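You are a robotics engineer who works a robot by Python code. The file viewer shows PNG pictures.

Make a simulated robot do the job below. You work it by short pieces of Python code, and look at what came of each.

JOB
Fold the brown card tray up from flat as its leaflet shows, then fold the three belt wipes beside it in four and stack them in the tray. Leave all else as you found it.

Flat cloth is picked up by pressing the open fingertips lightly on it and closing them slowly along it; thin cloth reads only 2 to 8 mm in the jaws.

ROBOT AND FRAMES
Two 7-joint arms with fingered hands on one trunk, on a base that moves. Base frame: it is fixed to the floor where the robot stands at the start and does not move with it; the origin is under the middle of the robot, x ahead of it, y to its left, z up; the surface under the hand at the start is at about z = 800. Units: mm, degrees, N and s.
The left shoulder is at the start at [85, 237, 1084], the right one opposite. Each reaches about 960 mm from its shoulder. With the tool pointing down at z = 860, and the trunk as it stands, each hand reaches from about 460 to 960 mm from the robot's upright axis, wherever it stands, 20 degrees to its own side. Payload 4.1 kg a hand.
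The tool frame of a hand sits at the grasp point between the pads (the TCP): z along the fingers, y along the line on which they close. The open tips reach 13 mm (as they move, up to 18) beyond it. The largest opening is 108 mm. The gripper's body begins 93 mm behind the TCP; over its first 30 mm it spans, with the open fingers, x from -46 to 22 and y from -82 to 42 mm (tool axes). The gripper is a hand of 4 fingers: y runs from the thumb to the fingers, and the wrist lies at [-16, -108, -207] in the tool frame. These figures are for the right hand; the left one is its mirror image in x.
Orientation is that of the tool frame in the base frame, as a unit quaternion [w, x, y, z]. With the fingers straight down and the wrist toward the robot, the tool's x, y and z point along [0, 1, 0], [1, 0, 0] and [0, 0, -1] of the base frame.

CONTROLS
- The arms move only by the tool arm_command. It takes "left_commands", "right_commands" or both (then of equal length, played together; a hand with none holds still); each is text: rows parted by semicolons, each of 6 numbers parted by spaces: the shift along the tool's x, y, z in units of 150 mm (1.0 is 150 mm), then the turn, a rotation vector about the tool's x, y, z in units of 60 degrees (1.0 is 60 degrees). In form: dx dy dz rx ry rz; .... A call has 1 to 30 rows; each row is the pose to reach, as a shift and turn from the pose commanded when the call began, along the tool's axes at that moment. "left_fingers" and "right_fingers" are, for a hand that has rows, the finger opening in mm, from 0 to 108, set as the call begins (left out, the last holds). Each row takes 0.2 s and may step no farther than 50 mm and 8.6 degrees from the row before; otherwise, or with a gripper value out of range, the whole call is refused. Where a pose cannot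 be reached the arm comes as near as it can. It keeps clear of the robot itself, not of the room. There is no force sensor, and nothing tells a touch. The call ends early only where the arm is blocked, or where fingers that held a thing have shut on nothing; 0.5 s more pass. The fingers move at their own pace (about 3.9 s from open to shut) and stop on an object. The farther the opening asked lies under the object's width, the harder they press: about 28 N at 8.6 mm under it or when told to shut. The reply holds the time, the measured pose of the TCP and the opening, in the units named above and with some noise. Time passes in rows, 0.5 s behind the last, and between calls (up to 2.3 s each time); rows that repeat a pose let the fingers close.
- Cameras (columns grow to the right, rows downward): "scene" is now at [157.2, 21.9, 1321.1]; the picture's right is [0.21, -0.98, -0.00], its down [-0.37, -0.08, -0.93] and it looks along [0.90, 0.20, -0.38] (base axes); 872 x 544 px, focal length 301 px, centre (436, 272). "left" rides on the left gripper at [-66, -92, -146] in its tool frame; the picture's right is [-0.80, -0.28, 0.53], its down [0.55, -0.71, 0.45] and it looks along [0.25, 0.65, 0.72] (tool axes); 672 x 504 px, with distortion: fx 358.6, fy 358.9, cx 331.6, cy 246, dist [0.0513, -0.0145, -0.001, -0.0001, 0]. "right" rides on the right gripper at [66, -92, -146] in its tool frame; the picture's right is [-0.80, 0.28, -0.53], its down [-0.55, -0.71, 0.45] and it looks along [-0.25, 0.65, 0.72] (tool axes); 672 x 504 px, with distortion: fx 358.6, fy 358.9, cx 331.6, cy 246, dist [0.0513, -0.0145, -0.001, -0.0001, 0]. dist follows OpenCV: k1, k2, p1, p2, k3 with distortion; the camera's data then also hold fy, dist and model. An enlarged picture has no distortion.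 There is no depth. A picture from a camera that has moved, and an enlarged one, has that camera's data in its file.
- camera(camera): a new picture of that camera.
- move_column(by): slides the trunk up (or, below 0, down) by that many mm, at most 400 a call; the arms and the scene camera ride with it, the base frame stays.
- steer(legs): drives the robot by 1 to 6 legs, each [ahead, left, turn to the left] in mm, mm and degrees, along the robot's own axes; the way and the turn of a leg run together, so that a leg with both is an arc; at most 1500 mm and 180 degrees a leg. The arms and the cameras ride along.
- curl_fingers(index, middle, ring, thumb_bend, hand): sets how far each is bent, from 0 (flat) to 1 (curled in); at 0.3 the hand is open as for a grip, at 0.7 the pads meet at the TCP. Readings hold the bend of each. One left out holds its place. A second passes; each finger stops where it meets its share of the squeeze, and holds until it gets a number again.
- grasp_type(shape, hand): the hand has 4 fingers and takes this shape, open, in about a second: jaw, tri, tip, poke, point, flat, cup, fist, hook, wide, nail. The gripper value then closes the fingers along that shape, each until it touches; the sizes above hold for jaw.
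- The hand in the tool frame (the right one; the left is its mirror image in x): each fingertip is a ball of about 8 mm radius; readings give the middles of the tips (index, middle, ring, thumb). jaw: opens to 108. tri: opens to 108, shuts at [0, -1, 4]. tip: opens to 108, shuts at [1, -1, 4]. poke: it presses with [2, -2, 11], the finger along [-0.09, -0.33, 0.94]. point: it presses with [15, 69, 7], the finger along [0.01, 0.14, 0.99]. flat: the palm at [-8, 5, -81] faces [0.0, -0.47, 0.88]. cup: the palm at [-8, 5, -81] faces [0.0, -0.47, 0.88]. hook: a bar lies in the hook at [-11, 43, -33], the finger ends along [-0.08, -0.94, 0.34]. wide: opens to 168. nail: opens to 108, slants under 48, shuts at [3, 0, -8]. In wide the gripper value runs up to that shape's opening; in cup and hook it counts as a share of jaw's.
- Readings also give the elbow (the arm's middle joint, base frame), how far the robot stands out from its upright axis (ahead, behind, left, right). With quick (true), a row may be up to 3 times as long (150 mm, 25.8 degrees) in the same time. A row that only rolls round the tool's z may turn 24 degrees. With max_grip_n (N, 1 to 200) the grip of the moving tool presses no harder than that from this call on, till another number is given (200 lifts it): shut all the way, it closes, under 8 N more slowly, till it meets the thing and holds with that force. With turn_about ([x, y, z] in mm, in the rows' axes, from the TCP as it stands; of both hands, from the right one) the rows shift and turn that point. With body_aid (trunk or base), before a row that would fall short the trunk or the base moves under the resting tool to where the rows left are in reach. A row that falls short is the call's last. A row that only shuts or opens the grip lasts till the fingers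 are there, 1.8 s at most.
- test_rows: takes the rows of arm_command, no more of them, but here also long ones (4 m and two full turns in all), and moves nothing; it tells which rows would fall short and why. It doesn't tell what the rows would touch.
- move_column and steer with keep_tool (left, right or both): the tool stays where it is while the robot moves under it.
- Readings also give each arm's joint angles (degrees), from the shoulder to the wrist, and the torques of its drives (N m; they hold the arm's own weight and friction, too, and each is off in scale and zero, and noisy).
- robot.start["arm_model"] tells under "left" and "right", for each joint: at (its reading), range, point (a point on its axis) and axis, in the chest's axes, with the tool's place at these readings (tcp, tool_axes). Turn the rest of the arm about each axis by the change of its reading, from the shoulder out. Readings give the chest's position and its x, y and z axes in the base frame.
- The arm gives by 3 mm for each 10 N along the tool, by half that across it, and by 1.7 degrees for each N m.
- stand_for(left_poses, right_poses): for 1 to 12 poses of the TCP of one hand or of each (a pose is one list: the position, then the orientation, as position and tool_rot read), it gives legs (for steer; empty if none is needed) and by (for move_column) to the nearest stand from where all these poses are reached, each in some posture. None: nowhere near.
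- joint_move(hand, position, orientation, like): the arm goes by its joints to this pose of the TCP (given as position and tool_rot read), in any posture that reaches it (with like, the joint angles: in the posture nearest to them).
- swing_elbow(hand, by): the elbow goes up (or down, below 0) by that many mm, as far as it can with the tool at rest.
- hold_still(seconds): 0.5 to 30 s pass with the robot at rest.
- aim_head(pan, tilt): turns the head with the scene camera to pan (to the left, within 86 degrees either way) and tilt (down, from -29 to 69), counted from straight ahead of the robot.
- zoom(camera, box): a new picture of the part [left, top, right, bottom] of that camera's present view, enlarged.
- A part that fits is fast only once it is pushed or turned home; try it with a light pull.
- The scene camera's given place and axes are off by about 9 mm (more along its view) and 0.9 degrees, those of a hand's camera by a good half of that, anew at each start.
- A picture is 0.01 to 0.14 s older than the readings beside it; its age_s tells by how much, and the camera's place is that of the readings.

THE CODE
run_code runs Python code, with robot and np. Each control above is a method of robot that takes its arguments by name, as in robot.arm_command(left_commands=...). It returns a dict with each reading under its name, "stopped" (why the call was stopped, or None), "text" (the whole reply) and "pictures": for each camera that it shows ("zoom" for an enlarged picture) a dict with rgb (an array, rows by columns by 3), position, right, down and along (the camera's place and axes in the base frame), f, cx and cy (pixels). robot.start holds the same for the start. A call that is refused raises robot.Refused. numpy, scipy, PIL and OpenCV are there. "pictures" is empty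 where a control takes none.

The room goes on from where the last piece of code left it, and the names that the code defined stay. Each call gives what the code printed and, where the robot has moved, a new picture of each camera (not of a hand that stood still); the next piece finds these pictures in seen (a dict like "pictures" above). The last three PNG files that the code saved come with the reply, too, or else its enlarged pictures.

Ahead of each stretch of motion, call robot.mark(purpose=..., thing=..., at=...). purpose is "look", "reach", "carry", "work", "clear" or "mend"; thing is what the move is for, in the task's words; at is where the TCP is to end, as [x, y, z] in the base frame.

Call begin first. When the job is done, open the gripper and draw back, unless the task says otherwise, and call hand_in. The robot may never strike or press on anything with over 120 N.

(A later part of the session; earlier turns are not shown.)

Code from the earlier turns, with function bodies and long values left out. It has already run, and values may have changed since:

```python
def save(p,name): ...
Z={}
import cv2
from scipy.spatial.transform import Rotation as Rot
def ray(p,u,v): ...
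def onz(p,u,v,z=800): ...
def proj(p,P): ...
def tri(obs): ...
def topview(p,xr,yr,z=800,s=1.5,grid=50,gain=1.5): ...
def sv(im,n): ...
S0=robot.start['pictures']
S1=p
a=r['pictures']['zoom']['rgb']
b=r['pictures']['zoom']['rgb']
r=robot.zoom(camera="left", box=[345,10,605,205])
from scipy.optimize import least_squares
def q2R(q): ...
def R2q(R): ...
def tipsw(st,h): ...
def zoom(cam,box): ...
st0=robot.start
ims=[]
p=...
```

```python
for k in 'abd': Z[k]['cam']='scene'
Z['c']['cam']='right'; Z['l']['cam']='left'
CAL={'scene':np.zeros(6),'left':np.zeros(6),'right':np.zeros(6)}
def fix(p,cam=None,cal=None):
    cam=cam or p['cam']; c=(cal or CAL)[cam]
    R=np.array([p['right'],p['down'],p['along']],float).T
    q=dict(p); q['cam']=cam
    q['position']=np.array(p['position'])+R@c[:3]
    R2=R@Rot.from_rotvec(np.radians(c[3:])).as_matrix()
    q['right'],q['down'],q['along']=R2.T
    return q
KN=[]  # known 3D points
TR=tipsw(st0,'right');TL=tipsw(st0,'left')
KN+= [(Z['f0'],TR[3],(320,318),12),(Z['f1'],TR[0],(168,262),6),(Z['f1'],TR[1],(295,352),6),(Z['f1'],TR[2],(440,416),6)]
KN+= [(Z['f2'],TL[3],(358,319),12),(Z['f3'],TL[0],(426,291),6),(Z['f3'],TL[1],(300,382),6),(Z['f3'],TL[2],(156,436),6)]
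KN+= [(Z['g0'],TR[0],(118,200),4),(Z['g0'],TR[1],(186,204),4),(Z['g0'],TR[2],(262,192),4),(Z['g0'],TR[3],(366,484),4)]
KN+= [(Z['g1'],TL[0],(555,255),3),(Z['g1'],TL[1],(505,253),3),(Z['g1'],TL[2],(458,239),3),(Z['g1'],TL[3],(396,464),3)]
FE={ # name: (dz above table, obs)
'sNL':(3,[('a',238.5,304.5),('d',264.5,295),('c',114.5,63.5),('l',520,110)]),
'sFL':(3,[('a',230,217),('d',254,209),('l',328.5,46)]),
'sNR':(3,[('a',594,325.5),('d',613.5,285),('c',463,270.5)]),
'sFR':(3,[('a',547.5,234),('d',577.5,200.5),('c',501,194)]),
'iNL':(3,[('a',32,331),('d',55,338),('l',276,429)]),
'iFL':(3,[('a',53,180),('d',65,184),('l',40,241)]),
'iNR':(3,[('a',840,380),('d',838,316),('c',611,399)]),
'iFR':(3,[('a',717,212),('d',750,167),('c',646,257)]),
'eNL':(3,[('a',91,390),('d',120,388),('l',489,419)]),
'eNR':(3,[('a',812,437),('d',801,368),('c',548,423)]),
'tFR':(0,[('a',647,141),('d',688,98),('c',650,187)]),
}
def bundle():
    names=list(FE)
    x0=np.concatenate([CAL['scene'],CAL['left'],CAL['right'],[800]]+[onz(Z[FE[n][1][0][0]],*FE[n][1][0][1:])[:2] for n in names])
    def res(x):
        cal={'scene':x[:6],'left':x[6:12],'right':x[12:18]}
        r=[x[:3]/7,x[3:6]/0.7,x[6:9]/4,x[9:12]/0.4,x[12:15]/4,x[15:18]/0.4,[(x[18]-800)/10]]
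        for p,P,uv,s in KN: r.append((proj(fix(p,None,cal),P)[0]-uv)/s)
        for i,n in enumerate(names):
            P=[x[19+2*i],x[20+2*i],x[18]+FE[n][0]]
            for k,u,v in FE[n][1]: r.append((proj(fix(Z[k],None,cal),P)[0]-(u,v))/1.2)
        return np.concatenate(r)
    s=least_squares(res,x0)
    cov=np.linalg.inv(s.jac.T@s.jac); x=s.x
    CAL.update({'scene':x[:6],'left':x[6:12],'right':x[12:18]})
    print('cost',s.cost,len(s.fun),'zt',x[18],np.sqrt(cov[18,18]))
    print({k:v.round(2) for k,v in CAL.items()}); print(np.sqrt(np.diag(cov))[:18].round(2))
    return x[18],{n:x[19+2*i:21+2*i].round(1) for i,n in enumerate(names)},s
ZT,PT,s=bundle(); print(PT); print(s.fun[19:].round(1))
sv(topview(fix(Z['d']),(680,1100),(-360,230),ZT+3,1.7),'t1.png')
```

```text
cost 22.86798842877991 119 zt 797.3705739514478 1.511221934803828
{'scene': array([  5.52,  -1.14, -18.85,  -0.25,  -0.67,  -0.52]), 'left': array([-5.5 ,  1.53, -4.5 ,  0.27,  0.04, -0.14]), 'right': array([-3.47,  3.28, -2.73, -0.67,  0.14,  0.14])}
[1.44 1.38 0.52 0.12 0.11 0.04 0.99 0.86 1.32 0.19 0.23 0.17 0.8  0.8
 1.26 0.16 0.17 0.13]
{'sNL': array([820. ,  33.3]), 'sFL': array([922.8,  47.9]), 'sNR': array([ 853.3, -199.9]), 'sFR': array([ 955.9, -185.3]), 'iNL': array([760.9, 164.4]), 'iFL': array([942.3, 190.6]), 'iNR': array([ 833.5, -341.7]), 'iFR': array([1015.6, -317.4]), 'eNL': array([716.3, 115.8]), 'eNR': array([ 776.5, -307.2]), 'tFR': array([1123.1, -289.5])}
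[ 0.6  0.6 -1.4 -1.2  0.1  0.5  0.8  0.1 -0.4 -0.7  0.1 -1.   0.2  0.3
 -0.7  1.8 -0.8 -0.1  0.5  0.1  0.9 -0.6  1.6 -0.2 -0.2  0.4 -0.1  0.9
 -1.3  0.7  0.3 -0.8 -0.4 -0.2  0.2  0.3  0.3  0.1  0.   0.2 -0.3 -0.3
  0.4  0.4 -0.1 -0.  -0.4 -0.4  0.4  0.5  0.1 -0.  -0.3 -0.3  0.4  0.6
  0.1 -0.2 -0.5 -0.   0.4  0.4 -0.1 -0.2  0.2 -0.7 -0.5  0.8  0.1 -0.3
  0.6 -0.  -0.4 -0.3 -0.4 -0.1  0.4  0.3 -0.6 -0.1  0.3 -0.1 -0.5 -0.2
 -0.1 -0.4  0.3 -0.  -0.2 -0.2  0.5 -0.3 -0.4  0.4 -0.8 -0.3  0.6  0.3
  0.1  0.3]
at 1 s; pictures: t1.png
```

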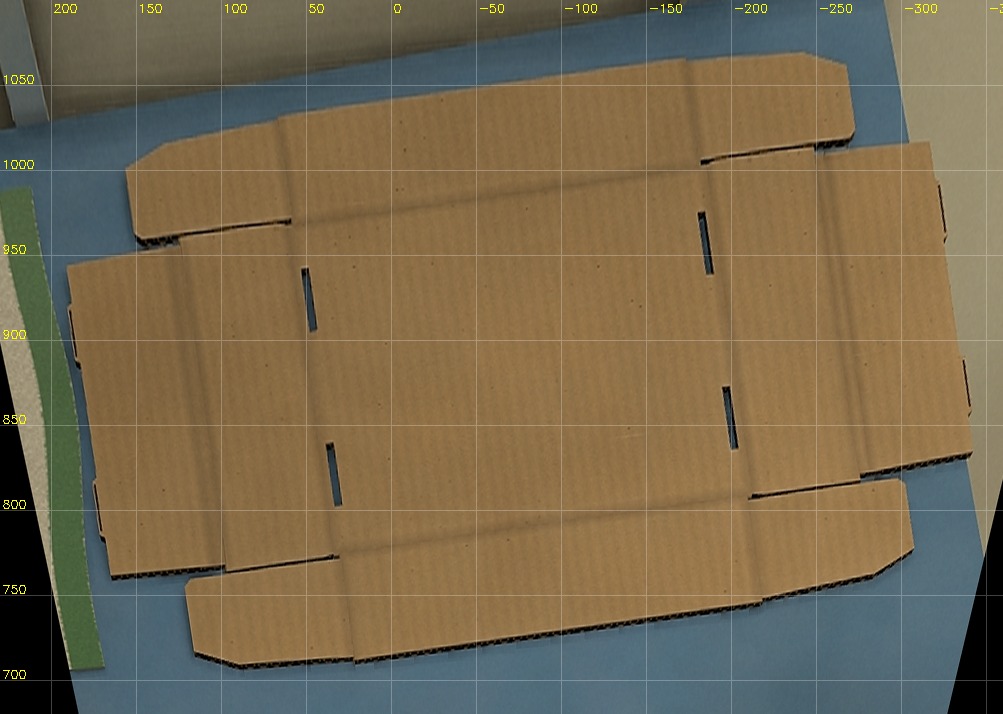

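```python
def Rz(a): return Rot.from_euler('z',a,degrees=True).as_matrix()
def frameview(p,c,ang,ar,br,z,s=2,grid=20,gain=1.5):
    q=dict(p); R=Rz(ang)
    q['position']=R.T@(np.array(p['position'])-np.array([c[0],c[1],0]))
    for k in ('right','down','along'): q[k]=R.T@np.array(p[k])
    return topview(q,ar,br,z,s,grid,gain)
BC=np.mean([PT[k] for k in ('sNL','sFL','sNR','sFR')],0); BA=8.13
print(BC)
sv(frameview(fix(Z['d']),BC,BA,(-175,175),(-275,275),ZT+3,2.4),'t1.png')
sv(frameview(fix(Z['l']),BC,BA,(-175,175),(60,275),ZT+3,3.2,10),'t2.png')
sv(topview(fix(S1,'scene'),(150,1150),(-500,950),ZT,0.75),'t3.png')
for uv in [(682,337),(115,378),(555,143),(170,158)]: print(uv,onz(fix(S1,'scene'),*uv,ZT).round())
```

```text
[888. -76.]
(682, 337) [ 427. -411.  797.]
(115, 378) [257. 547. 797.]
(555, 143) [1118. -289.  797.]
(170, 158) [911. 912. 797.]
at 1 s; pictures: t1.png, t2.png, t3.png
```

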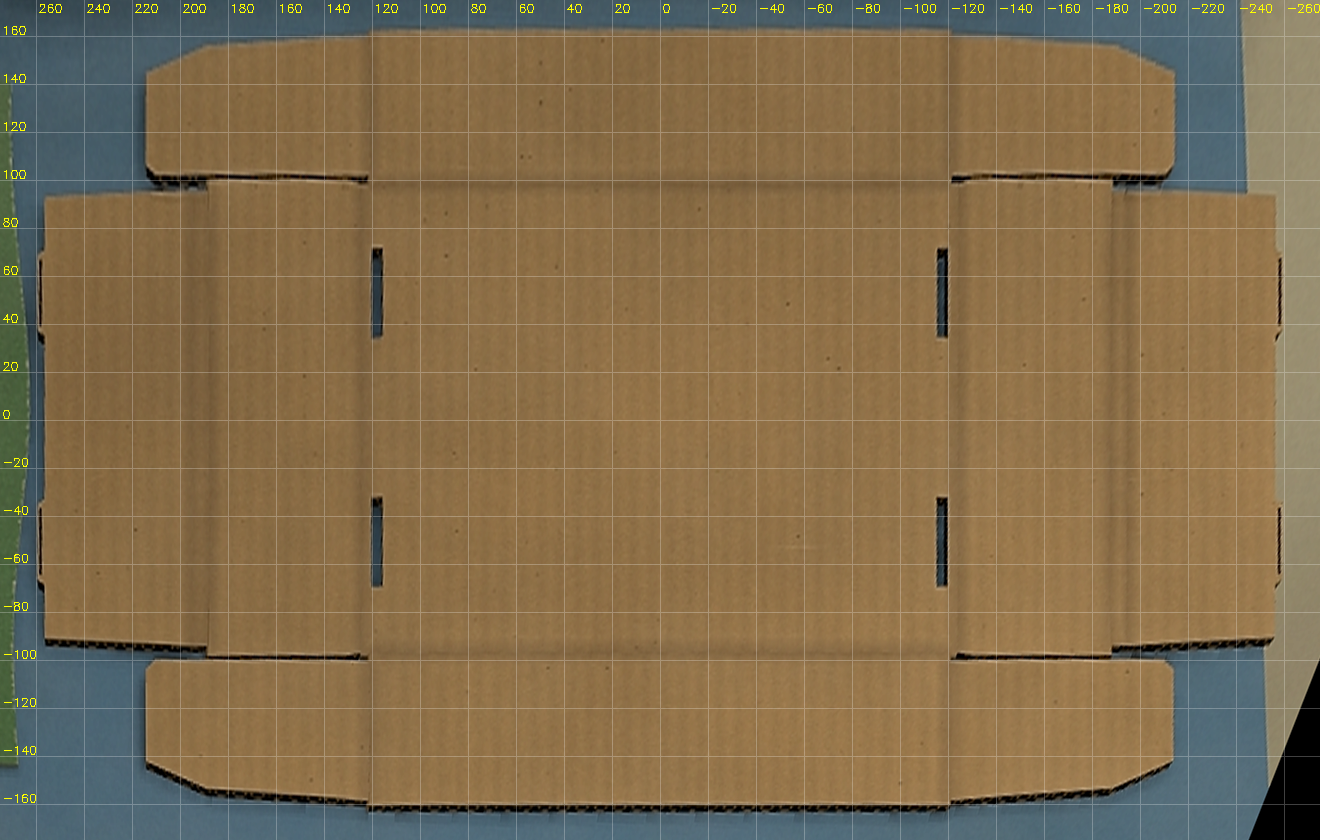

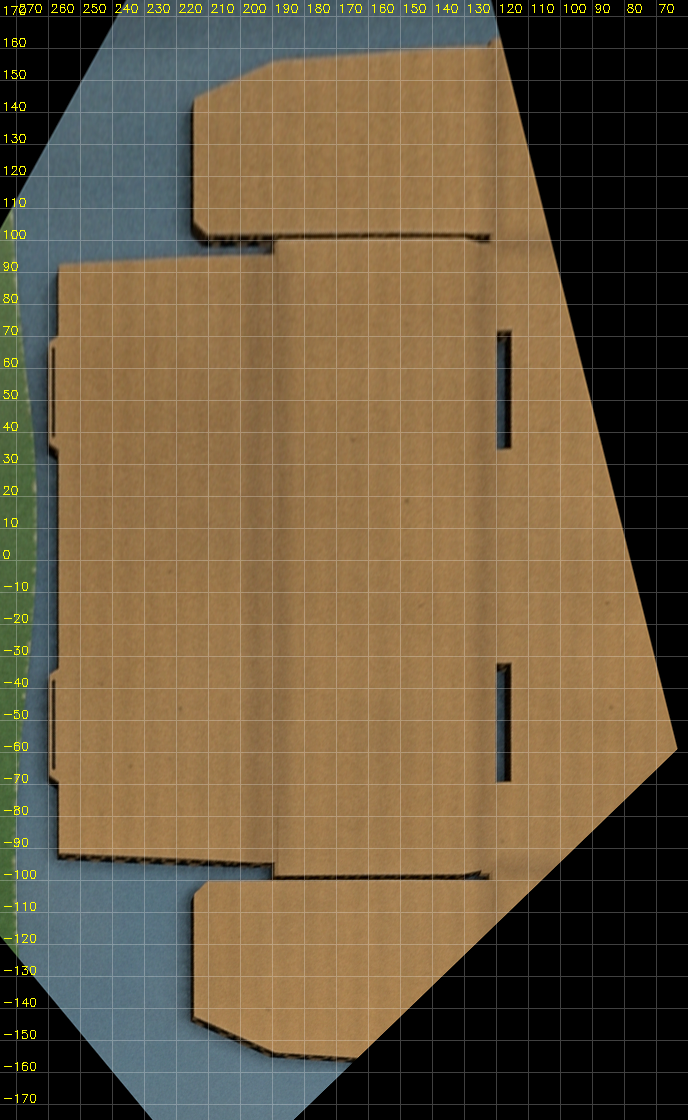

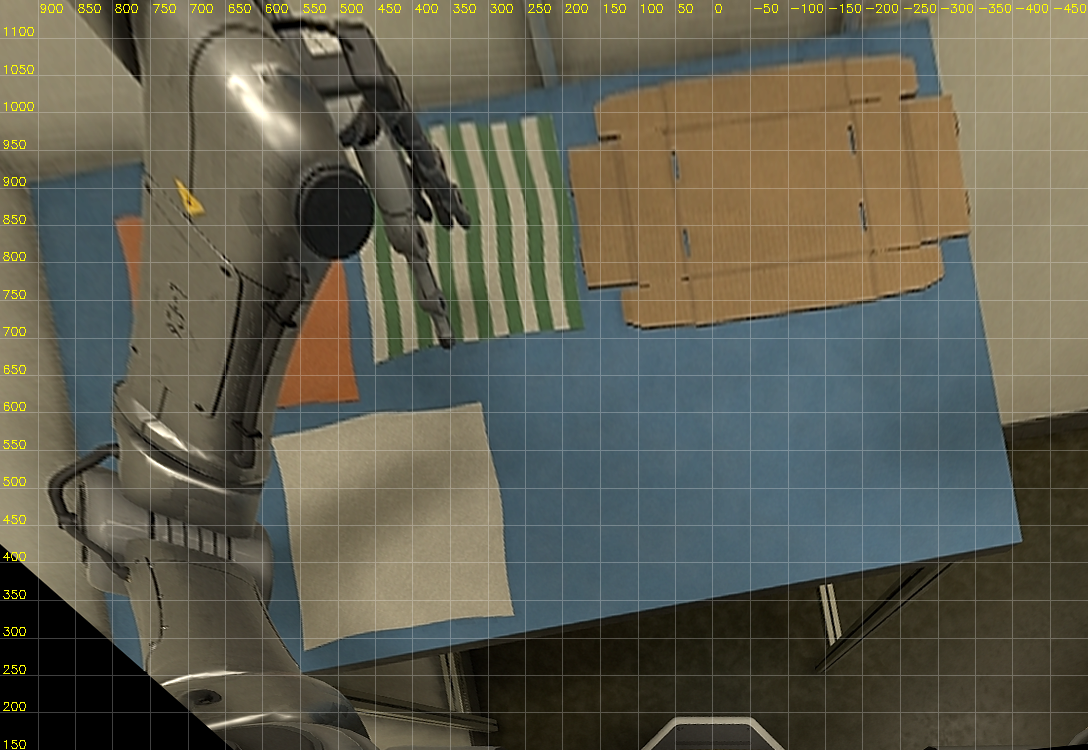

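```python
R0=np.array([[0,1,0],[1,0,0],[0,0,-1.]])
def ori(yaw,pitch=0,roll=0):
    return Rz(yaw)@Rot.from_euler('y',-pitch,degrees=True).as_matrix()@Rot.from_euler('x',roll,degrees=True).as_matrix()@R0
ST=dict(r if 'left_position' in r else robot.start)
CMD={}
def sync(h=None):
    for k in ([h] if h else ['left','right']): CMD[k]=(np.array(ST[k+'_position'],float),q2R(ST[k+'_tool_rot']))
def upd(r):
    global ST
    if 'left_position' in r: ST=r
    if r.get('stopped'): print('STOPPED:',r['stopped'])
    return r
def rows(h,poses):
    P0,Ra=CMD[h]; out=[]
    for P,R in poses:
        v=np.r_[Ra.T@(np.array(P)-P0)/150, np.degrees(Rot.from_matrix(Ra.T@R).as_rotvec())/60]
        out.append(' '.join('%.5f'%x for x in v))
    return '; '.join(out)
def rang(A,B): return np.degrees(Rot.from_matrix(A.T@B).magnitude())
def dense(start,way,blend=0):
    # polyline through poses, corners rounded
    pts=[start]+list(way); Ps=[];Rs=[]
    for (Pa,Ra),(Pb,Rb) in zip(pts[:-1],pts[1:]):
        Pa=np.array(Pa,float);Pb=np.array(Pb,float)
        n=max(2,int(max(np.linalg.norm(Pb-Pa),rang(Ra,Rb)*5)))
        rv=Rot.from_matrix(Ra.T@Rb).as_rotvec()
        for t in np.arange(n)/n:
            Ps.append(Pa+(Pb-Pa)*t); Rs.append(Ra@Rot.from_rotvec(rv*t).as_matrix())
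    Ps.append(np.array(pts[-1][0],float));Rs.append(pts[-1][1]); Ps=np.array(Ps)
    if blend:
        Q=Ps.copy();N=len(Ps)
        for i in range(N):
            w=min(int(blend),i,N-1-i); Q[i]=Ps[i-w:i+w+1].mean(0)
        Ps=Q
    return Ps,Rs
def path(h,way,v=40,w=7.5,blend=20,n=None,start=None,ease=True):
    Ps,Rs=dense(start or CMD[h],way,blend)
    c=np.r_[0,np.cumsum([max(np.linalg.norm(Ps[i+1]-Ps[i])/v,rang(Rs[i],Rs[i+1])/w,1e-6) for i in range(len(Ps)-1)])]
    m=max(1,int(np.ceil(c[-1]+(1 if ease and c[-1]>1.5 else 0))))
    if n: m=max(m,n)
    st=np.ones(m)
    if ease and m>2: st[0]=0.55; st[-1]=0.45
    out=[]
    for s_ in np.cumsum(st)/st.sum()*c[-1]:
        f=np.interp(s_,c,np.arange(len(c))); i=min(int(f),len(c)-2); t=f-i
        out.append((Ps[i]*(1-t)+Ps[i+1]*t, Rs[i]@Rot.from_rotvec(Rot.from_matrix(Rs[i].T@Rs[i+1]).as_rotvec()*t).as_matrix()))
    out[-1]=(np.array(way[-1][0],float),way[-1][1])
    return out
def show(hs=('left','right')):
    for h in hs:
        P=np.array(ST[h+'_position']);R=q2R(ST[h+'_tool_rot'])
        print(h,'pos',P,'err',(P-CMD[h][0]).round(1),'aerr %.1f'%rang(R,CMD[h][1]),'gap',ST[h+'_finger_gap'],'q',ST[h+'_joint angles'],'elb',ST[h+'_elbow'])
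        print('   tips',ST[h+'_fingertips'],'tq',ST[h+'_joint torques'])
def go(L=None,R=None,lf=None,rf=None,quiet=False,**kw):
    n=max(len(L or []),len(R or []))
    if lf is not None and not L: L=[CMD['left']]
    if rf is not None and not R: R=[CMD['right']]
    n=max(n,1)
    if L: L=list(L)+[L[-1]]*(n-len(L))
    if R: R=list(R)+[R[-1]]*(n-len(R))
    for i in range(0,n,30):
        a=dict(kw)
        if L: a['left_commands']=rows('left',L[i:i+30])
        if R: a['right_commands']=rows('right',R[i:i+30])
        if i==0 and lf is not None: a['left_fingers']=lf
        if i==0 and rf is not None: a['right_fingers']=rf
        r=upd(robot.arm_command(**a))
        if L: CMD['left']=L[i:i+30][-1]
        if R: CMD['right']=R[i:i+30][-1]
        extra=[l for l in r['text'].split('\n') if not l.startswith(('time','left_','right_','trunk travel','robot x','stands','chest','head pan'))]
        if extra: print('TEXT:',extra)
        if r.get('stopped'):
            show(); raise RuntimeError('stopped')
    if not quiet: show([h for h,x in (('left',L),('right',R)) if x])
    return r
def test(L=None,R=None):
    a={}
    n=max(len(L or []),len(R or []))
    if L: a['left_commands']=rows('left',list(L)+[L[-1]]*(n-len(L)))
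    if R: a['right_commands']=rows('right',list(R)+[R[-1]]*(n-len(R)))
    print(robot.test_rows(**a)['text'])
def cam(c):
    p=robot.camera(camera=c)['pictures'][c]; return fix(p,c)
def zf(c,box): return fix(zoom(c,box))
def br(p,g=1.6): return np.clip(p['rgb']*g,0,255).astype(np.uint8).copy()
def zat(c,P,half,asp=None):
    p=robot.camera(camera=c)['pictures'][c]; p=fix(p,c); uv=proj(p,P)[0]; H,W=p['rgb'].shape[:2]
    hw=half*p['f']/((np.array(P)-p['position'])@p['along']); hh=hw*H/W
    hw=min(hw,W/2);hh=min(hh,H/2)
    u=np.clip(uv[0],hw,W-hw);v=np.clip(uv[1],hh,H-hh)
    return zf(c,[u-hw,v-hh,u+hw,v+hh])
def totool(st,h,P): return (np.array(P)-st[h+'_position'])@q2R(st[h+'_tool_rot'])
S0r=fix(S0['right'],'right')
for n,o in dict(iDIP=[(fix(Z['g0']),131,156),(fix(Z['f1']),182,168)],iPIP=[(fix(Z['g0']),191,79),(fix(Z['f1']),314,72)],tIP=[(fix(Z['g0']),370,388),(fix(Z['f0']),366,129)],tMCP=[(fix(Z['g0']),420,223),(S0r,363,349)],nailA=[(fix(Z['g0']),369,517),(fix(Z['f0']),238,425)],nailB=[(fix(Z['g0']),422,496),(fix(Z['f0']),378,450)]).items():
    X,e=tri(o); print(n,totool(st0,'right',X).round(1),e)
robot.mark(purpose="reach", thing="brown card tray", at=[650,160,915])
r=upd(robot.steer(legs=[[51,-196,8.1]])); print(r['text']); sync()
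```

```text
iDIP [ 17.3  54.3 -14. ] [0.8, 0.8]
iPIP [ 18.7  45.5 -40.1] [0.5, 0.5]
tIP [  4.5 -55.4 -20.1] [0.6, 0.6]
tMCP [ 11.9 -45.2 -55.5] [0.9, 0.9]
nailA [ -5.2 -69.3   5.4] [0.4, 0.4]
nailB [-13.6 -68.1  -0.5] [0.6, 0.6]
time: 3.3
left_position: [649.0, 158.3, 915.1]
left_tool_rot: [-0.002, 0.655, 0.756, 0.0]
left_finger_gap: 107.6
left_shape: jaw
left_bend: [0.3, 0.3, 0.3, 0.3]
left_fingertips: [[-9.2, 61.5, 3.6], [9.4, 60.7, 4.1], [28.0, 62.3, 0.1], [7.2, -60.0, 2.3]]
left_joint angles: [43.7, 52.3, -27.0, 125.0, 45.9, -99.4, 55.1]
left_joint torques: [18.12, 9.97, 8.76, 3.63, -1.37, 0.5, 0.1]
left_elbow: [318.0, 350.0, 942.0]
right_position: [657.9, -418.4, 1014.2]
right_tool_rot: [-0.001, 0.655, 0.755, 0.0]
right_finger_gap: 107.9
right_shape: jaw
right_bend: [0.3, 0.3, 0.3, 0.3]
right_fingertips: [[9.9, 61.5, 3.7], [-10.2, 61.8, 4.3], [-28.1, 62.4, -0.9], [-7.4, -61.5, 1.7]]
right_joint angles: [54.3, 77.2, -21.5, 113.9, -106.1, 91.3, -136.8]
right_joint torques: [14.98, 10.22, 9.99, -0.13, 0.05, -0.62, 0.19]
right_elbow: [412.0, -723.0, 1094.0]
trunk travel left (down, up): [-585.0, 355.0]
robot x, y, heading: [64.7, -191.3, 8.4]
stands out: [710.0, 290.0, 580.0, 660.0]
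chest position: [69.3, -191.5, 1077.9]
chest axes: [[0.9899, 0.1415, -0.0039], [-0.1415, 0.9899, 0.001], [0.004, -0.0004, 1.0]]
head pan, tilt: [4.9, 49.9]
at 3 s; pictures: scene, right, left
```

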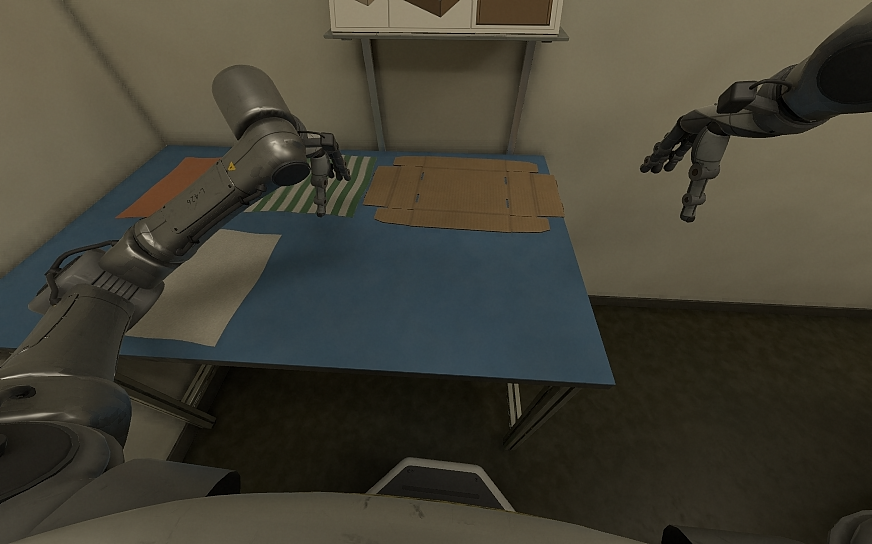

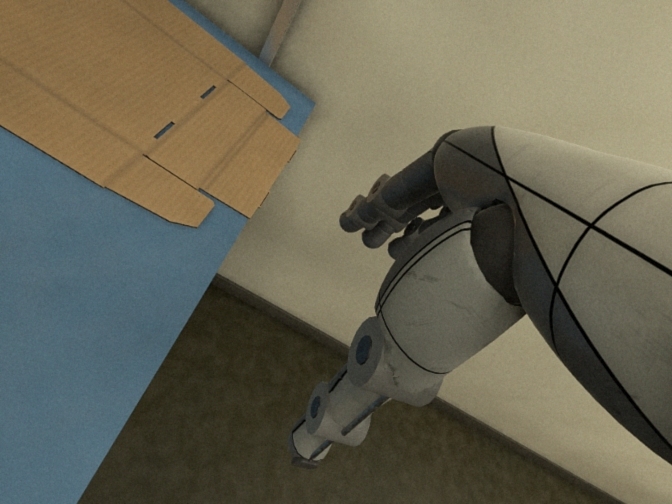

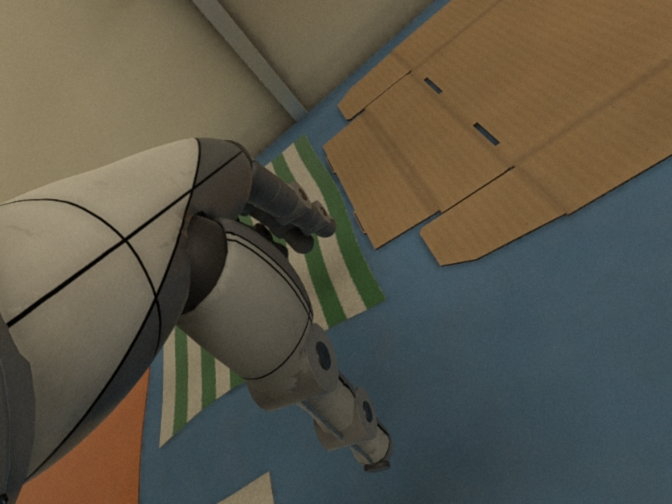

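```python
BL=dict(c=BC.copy(),ang=8.13)
def W(a,b,h=0): 
    return np.array([BL['c'][0],BL['c'][1],ZT+h])+Rz(BL['ang'])@np.array([a,b,0.])
def B(P):
    P=np.array(P,float); q=(P-[BL['c'][0],BL['c'][1],ZT])@Rz(BL['ang']); return q
def O(yaw,pitch=0,roll=0): return ori(BL['ang']+yaw,pitch,roll)
ANG=dict(N=0,F=0,NL=0,NR=0,FL=0,FR=0,L=0,L1=0,L2=0,R=0,R1=0,R2=0)
def model(A=None,n=3.0):
    A={**ANG,**(A or {})}; polys={}; H=1.5; n=n-H
    polys['base']=[(97.5,124,H+n),(97.5,-124,H+n),(-97.5,-124,H+n),(-97.5,124,H+n)]
    for s,k in ((-1,'N'),(1,'F')):
        t=np.radians(A[k]); u=np.array([s*np.cos(t),0,np.sin(t)]); nn=np.array([-s*np.sin(t),0,np.cos(t)]); o=np.array([s*97.5,0,H]); e=np.array([0,1.,0])
        polys[k]=[o+u*r_+e*b+nn*n for r_,b in ((0,121),(64,121),(64,-121),(0,-121))]
        for sb,kk in ((1,'L'),(-1,'R')):
            t2=np.radians(A[k+kk]); d=e*sb*np.cos(t2)+nn*np.sin(t2); n2=-e*sb*np.sin(t2)+nn*np.cos(t2)
            polys[k+kk]=[o+e*sb*121+u*r_+d*l+n2*n for r_,l in ((3,0),(62.5,0),(57.5,68),(46,93),(7,93),(3,89))]
    for sb,k in ((1,'L'),(-1,'R')):
        o=np.array([0,sb*124,H]); t=0; e=np.array([1.,0,0])
        for kk,Ln,w0,w1 in ((k,64,99,99),(k+'1',6.5,94.5,94.5),(k+'2',62,94.5,92)):
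            t+=np.radians(A[kk]); u=np.array([0,sb*np.cos(t),np.sin(t)]); nn=np.array([0,-sb*np.sin(t),np.cos(t)])
            polys[kk]=[o+u*r_+e*a+nn*n for r_,a in ((0,w0),(Ln,w1),(Ln,-w1),(0,-w0))]; o=o+u*Ln
        for sa in (1,-1):
            polys['slot%s%d'%(k,sa)]=[(sa*34,sb*115.5,3),(sa*70,sb*115.5,3),(sa*70,sb*120,3),(sa*34,sb*120,3)]
    return {k:np.array([W(*p) for p in v]) for k,v in polys.items()}
def overlay(p,A=None,g=1.5,n=3.0,tips=False):
    im=br(p,g)
    for k,v in model(A,n).items():
        for a,b in zip(v,np.roll(v,-1,0)):
            uv=proj(p,np.linspace(a,b,8))
            if np.all(np.isfinite(uv)) and np.abs(uv).max()<5000: cv2.polylines(im,[(uv*16-8).round().astype(np.int32)],False,(0,255,255),1,cv2.LINE_AA,4)
    if tips:
        for h in ('left','right'):
            for P in tipsw(ST,h):
                uv=proj(p,P)[0]; d=(P-p['position'])@p['along']
                if np.all(np.abs(uv)<3000): cv2.circle(im,(int(uv[0]),int(uv[1])),int(8*p['f']/d),(255,0,0),1)
    return im
Z['e']=zoom('scene',[355,130,575,260]); sv(overlay(fix(Z['e'])),'z1.png')
Z['l2']=zoom('left',[330,50,620,275]); Z['r2']=zoom('right',[80,50,330,240])
sv(np.hstack([overlay(fix(Z['l2'])),overlay(fix(Z['r2']))]),'z2.png')
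print(onz(fix(seen['scene'],'scene'),615,384,ZT), tri([(fix(seen['scene'],'scene'),568,40),(fix(S1,'scene'),598,29),(fix(S0['scene'],'scene'),615,236)]))
test(L=[(W(0,55,40),O(-55)),(W(0,55,13),O(-55)),(W(-200,55,13),O(-55))])
```

```text
[ 428.04712149 -410.86952055  797.37057395] (array([ 916.51489369, -244.7545509 , 1133.60471243]), [1.0, 0.4, 0.7])
every row is in reach
left fingertips at the last pose, as now bent (base frame): [[716.0, -100.0, 807.0], [730.0, -87.0, 807.0], [744.0, -75.0, 811.0], [644.0, 0.0, 809.0]]
at 3 s; pictures: scene, z1.png, z2.png
```

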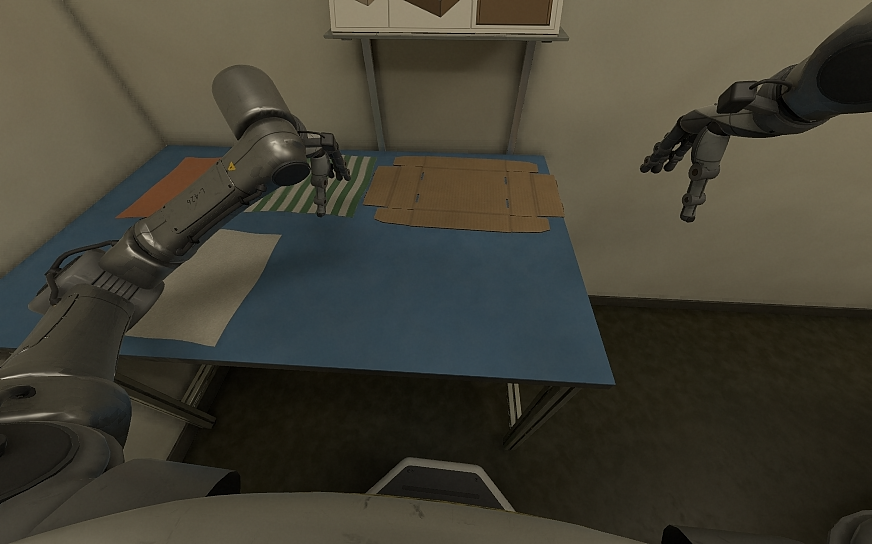

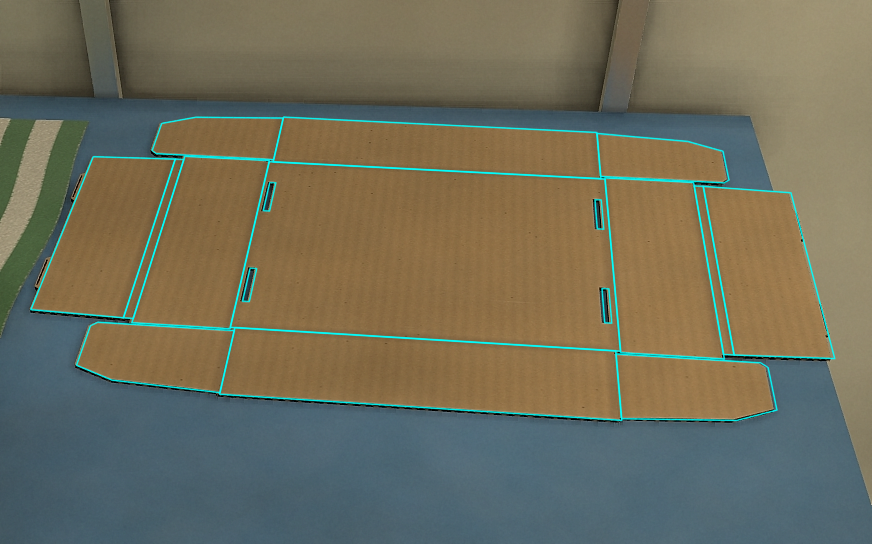

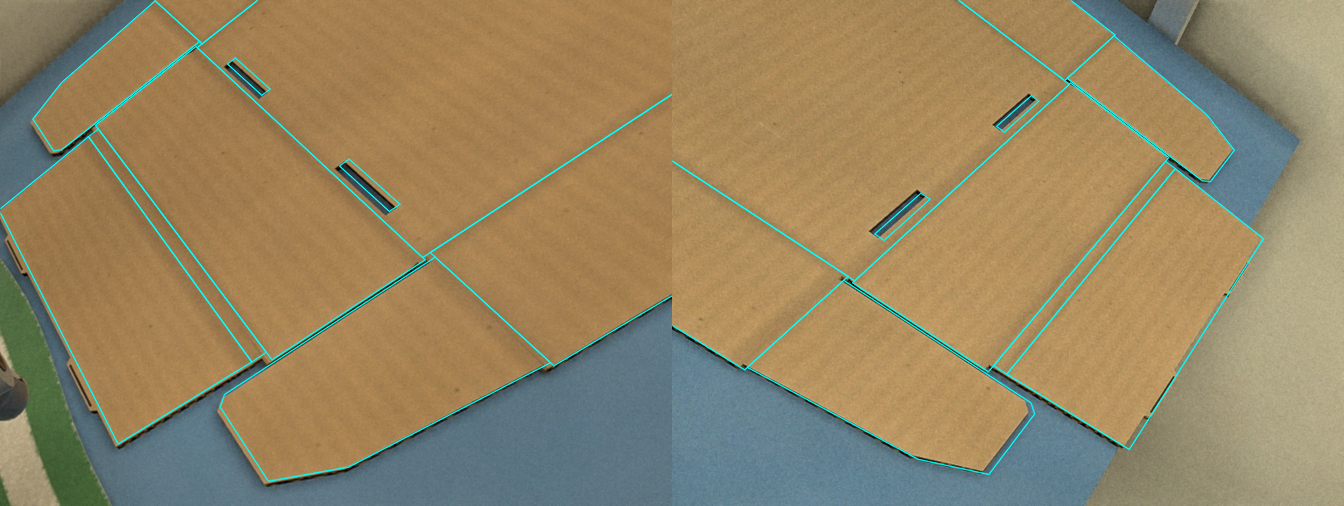

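```python
robot.mark(purpose="reach", thing="brown card tray", at=W(0,55,32).round().tolist())
upd(robot.grasp_type(shape="nail",hand="right"))
print(ST['right_fingertips'],ST['right_finger_gap'])
Lp=path('left',[(W(-60,130,90),O(-40)),(W(0,55,32),O(-55))])
Rp=path('right',[(W(-330,-70,75),O(10,5))],n=len(Lp))
test(Lp,Rp)
```

```text
[[0.6, 60.9, 3.0], [-9.4, -3.6, -46.7], [-27.4, -7.7, -57.5], [-7.4, -61.5, 1.7]] 99.8
every row is in reach
left fingertips at the last pose, as now bent (base frame): [[914.0, -72.0, 826.0], [928.0, -59.0, 826.0], [942.0, -47.0, 830.0], [842.0, 28.0, 828.0]]
right fingertips at the last pose, as now bent (base frame): [[628.0, -172.0, 876.0], [564.0, -204.0, 922.0], [566.0, -221.0, 930.0], [514.0, -217.0, 866.0]]
at 4 s; pictures: scene, right
```

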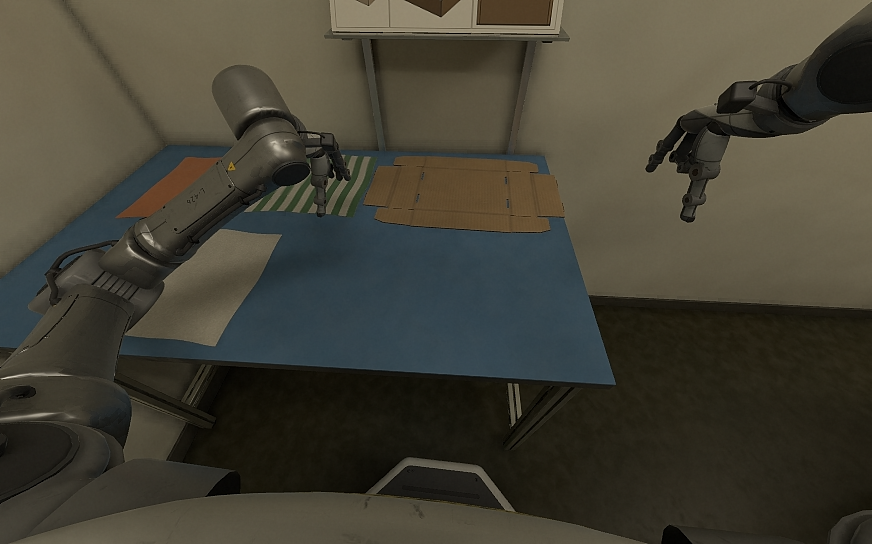

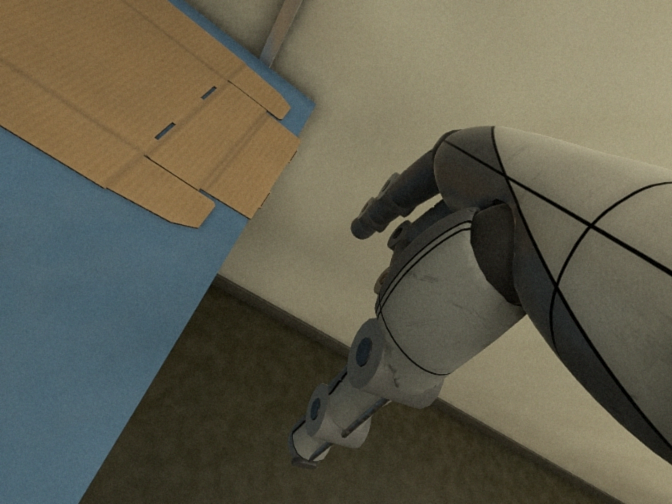

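```python
Lp=path('left',[(W(-60,130,90),O(-40)),(W(0,55,34),O(-55))],n=12)
Rp=path('right',[(W(-330,-70,75),O(10,5))],n=len(Lp))
go(Lp,Rp,lf=40,rf=30)
p=zat('scene',ST['right_position'],90); q=zat('right',ST['right_position'],60)
sv(br(p,1.8),'z1.png'); sv(br(q,1.8),'z2.png')
sv(overlay(cam('left'),tips=True),'z3.png')
print(B(tipsw(ST,'left')).round(1))
```

```text
TEXT: ["left joints allow a turn about the tool's z of: [10.0, -110.0]", "right joints allow a turn about the tool's z of: [290.0, -50.0]"]
left pos [879.1 -21.4 832.2] err [-1.1  0.2  0.8] aerr 0.2 gap 39.6 q [70.8, 21.9, -40.8, 55.9, 70.2, -68.0, -18.8] elb [482.0, 147.0, 996.0]
   tips [[-7.1, 27.4, 4.0], [10.3, 28.0, 4.0], [26.4, 27.3, -0.3], [1.8, -28.5, 3.3]] tq [27.06, 7.66, 6.48, 5.99, -0.58, 0.73, 0.1]
right pos [ 570.6 -191.4  872.5] err [-0.6  0.6  0.1] aerr 0.3 gap 30.8 q [61.7, 45.2, -45.9, 131.5, -134.8, 101.0, -109.5] elb [528.0, -561.0, 996.0]
   tips [[0.9, 23.0, -8.0], [-8.8, -3.9, -50.6], [-27.5, -7.5, -59.8], [0.3, -23.3, -8.9]] tq [17.43, 6.57, 9.81, 1.04, -0.42, -0.24, 0.25]
[[  8.8  28.8  30.8]
 [ 23.4  38.3  30.7]
 [ 36.2  48.1  35. ]
 [-15.9  79.7  31.6]]
at 10 s; pictures: scene, right, left, z1.png, z2.png, z3.png
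```

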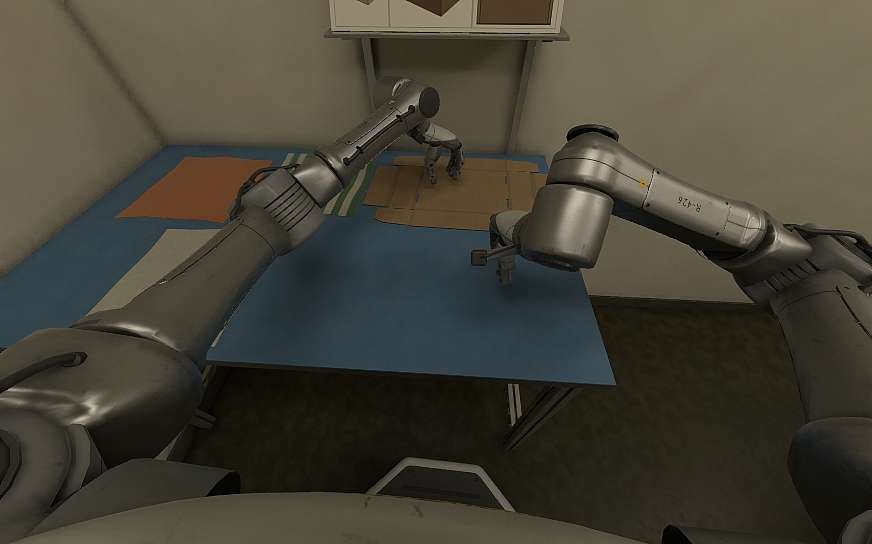

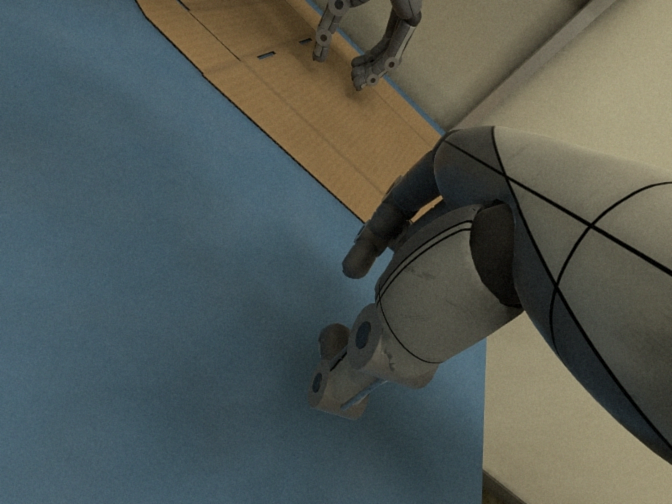

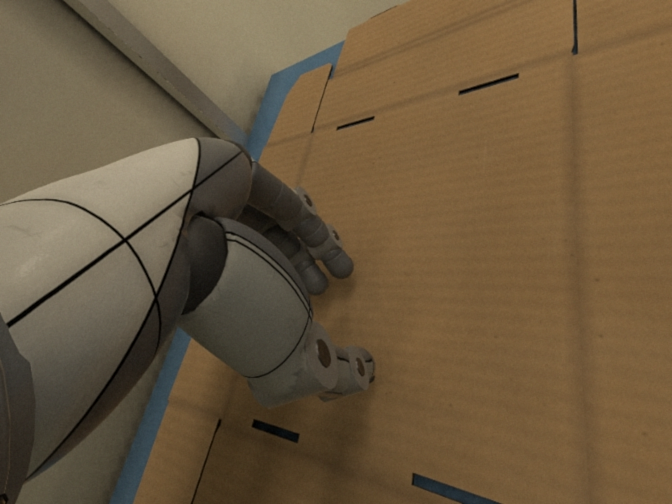

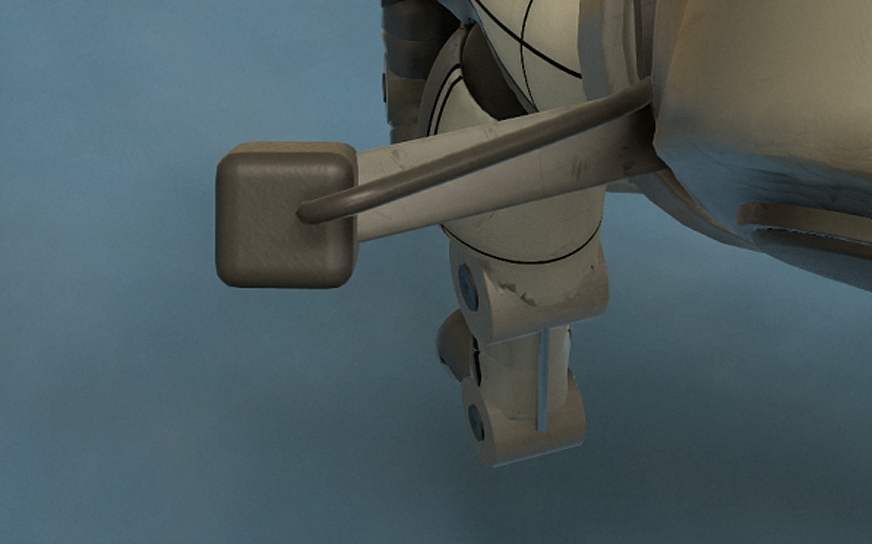

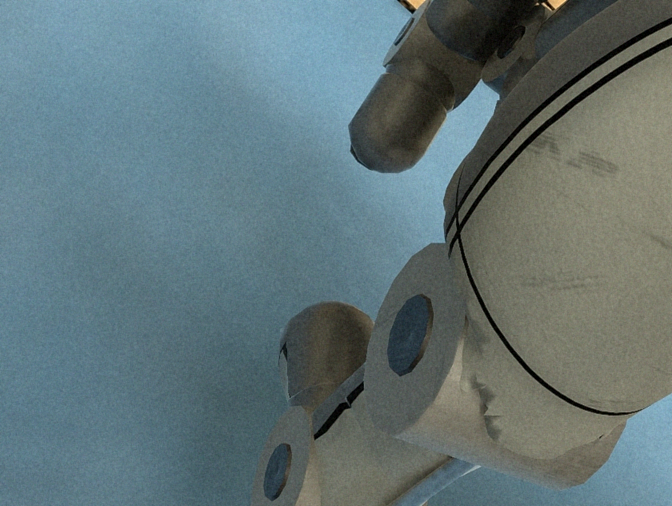

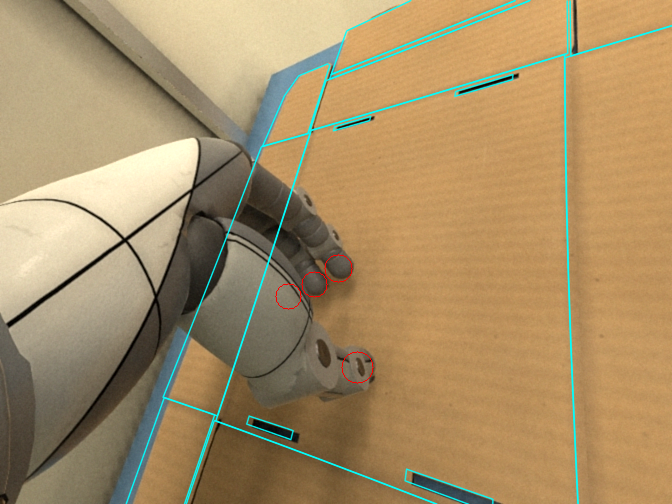

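```python
Z['l3']=zoom('left',[320,0,620,225]); Z['l4']=zoom('left',[200,290,490,504]); Z['r3']=zoom('right',[130,0,430,225])
sv(np.hstack([br(Z['l3']),br(Z['l4'])]),'z1.png'); sv(br(Z['r3']),'z2.png')
Z['e2']=zoom('scene',[355,130,575,260]); sv(br(Z['e2']),'z3.png'); st1=dict(ST)
```

```text
at 10 s; pictures: z1.png, z2.png, z3.png
```

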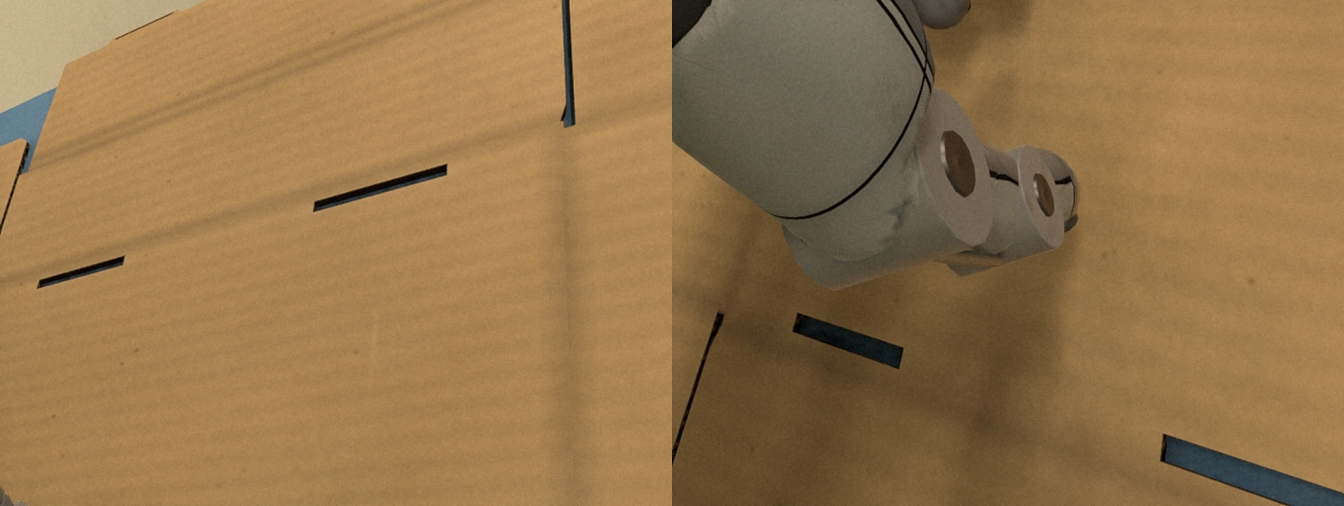

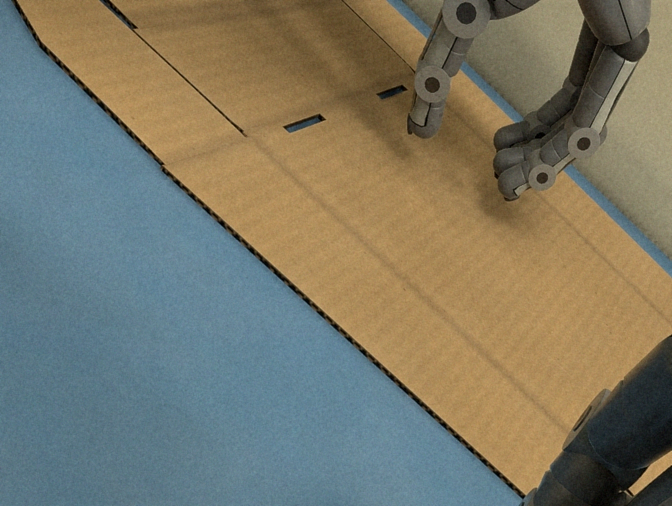

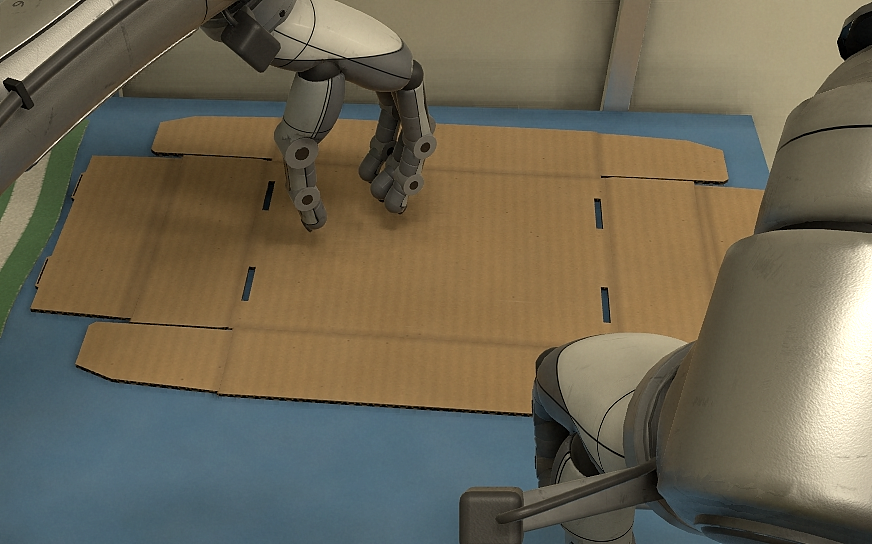

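```python
FE['sNR'][1].extend([('l3',380.5,188),('e2',605.5,305)])
FE['sFR'][1].extend([('l3',81.5,272),('e2',598.5,214)])
FE['sFL'][1].extend([('l4',848.5-672,341),('e2',268.5,195.5),('r3',392,92.5)])
FE['sNL'][1].extend([('e2',248.5,284),('r3',304.5,123.5)])
FE['iFR'][1].extend([('l3',65,64)])
FE['iNL'][1].extend([('e2',31,309.5)]); FE['iFL'][1].extend([('e2',93,156)]); FE['eNL'][1].extend([('e2',76,364)])
TL1=tipsw(st1,'left')
KN+=[(Z['r3'],TL1[3],(424,122),3),(Z['r3'],TL1[0],(511,184),3),(Z['e2'],TL1[3],(314,218),3),(Z['e2'],TL1[0],(396,201),3)]
ZT,PT,s=bundle(); print(PT); print(s.fun[19:].round(1))
BL['c']=np.mean([PT[k] for k in ('sNL','sFL','sNR','sFR')],0); d=PT['sNL']+PT['sFL']-PT['sNR']-PT['sFR']; BL['ang']=np.degrees(np.arctan2(-d[0],d[1])); print(BL,np.linalg.norm(d)/2)
sv(overlay(cam('left'),tips=True),'z3.png')
```

```text
cost 32.65633155044476 153 zt 799.459006689917 0.7288056671270533
{'scene': array([  6.54,  -3.4 , -19.42,  -0.47,  -0.79,  -0.46]), 'left': array([-6.47,  0.82, -5.93,  0.11,  0.27,  0.19]), 'right': array([-2.12,  3.01, -3.44, -0.75, -0.28, -0.02])}
[1.28 0.95 0.45 0.07 0.09 0.03 0.74 0.64 0.86 0.13 0.15 0.09 0.65 0.71
 1.07 0.12 0.11 0.11]
{'sNL': array([815.2,  33.9]), 'sFL': array([916.4,  48.2]), 'sNR': array([ 847.5, -197.9]), 'sFR': array([ 948.8, -183.2]), 'iNL': array([757.3, 164.1]), 'iFL': array([936.4, 189.6]), 'iNR': array([ 828.4, -338.9]), 'iFR': array([1007.9, -313.9]), 'eNL': array([713.1, 115.8]), 'eNR': array([ 772. , -304.9]), 'tFR': array([1113.5, -285.9])}
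[ 0.1  0.  -1.  -1.1  0.5  0.6  1.1  0.2  0.3 -1.5  0.1 -0.7  0.4  0.5
 -0.3  2.1 -0.4 -0.4  1.  -0.2  1.4 -0.9  1.8 -0.   0.   0.3  0.2  0.9
 -1.   0.6  0.6 -0.4 -0.2 -0.2 -0.7 -1.  -0.2 -0.3 -1.2  0.  -0.6 -0.3
 -0.2  0.4  0.5 -0.3  0.1  0.2 -0.2  0.2  0.1  0.6 -0.1 -0.   0.3  0.7
  0.1 -0.  -0.5 -0.2 -0.2  0.8 -0.3 -0.1 -0.5  0.1  0.4  0.7 -0.4  0.1
 -0.5 -0.2  0.2  0.6 -0.3  0.1  0.4  0.6 -0.  -0.2 -0.3 -0.2 -0.1  0.3
 -0.1 -0.8  0.3  0.1  0.3  0.3 -0.2 -0.4  1.  -0.9 -0.2  0.8 -0.3  0.1
 -0.3  0.3  0.3  0.1 -0.2 -0.6 -0.4  0.2  0.1  0.6 -0.8 -0.5  0.5 -0.2
  0.  -0.4 -0.3 -1.1 -0.3 -0.7  0.7  0.  -0.5  0.1 -0.5 -0.2  0.7 -0.6
 -0.6  0.6 -0.8  0.1  0.4  0.1  0.4  0.3]
{'c': array([881.975, -74.75 ]), 'ang': np.float64(7.951654583958533)} 233.8484177838285
at 10 s; pictures: z3.png
```

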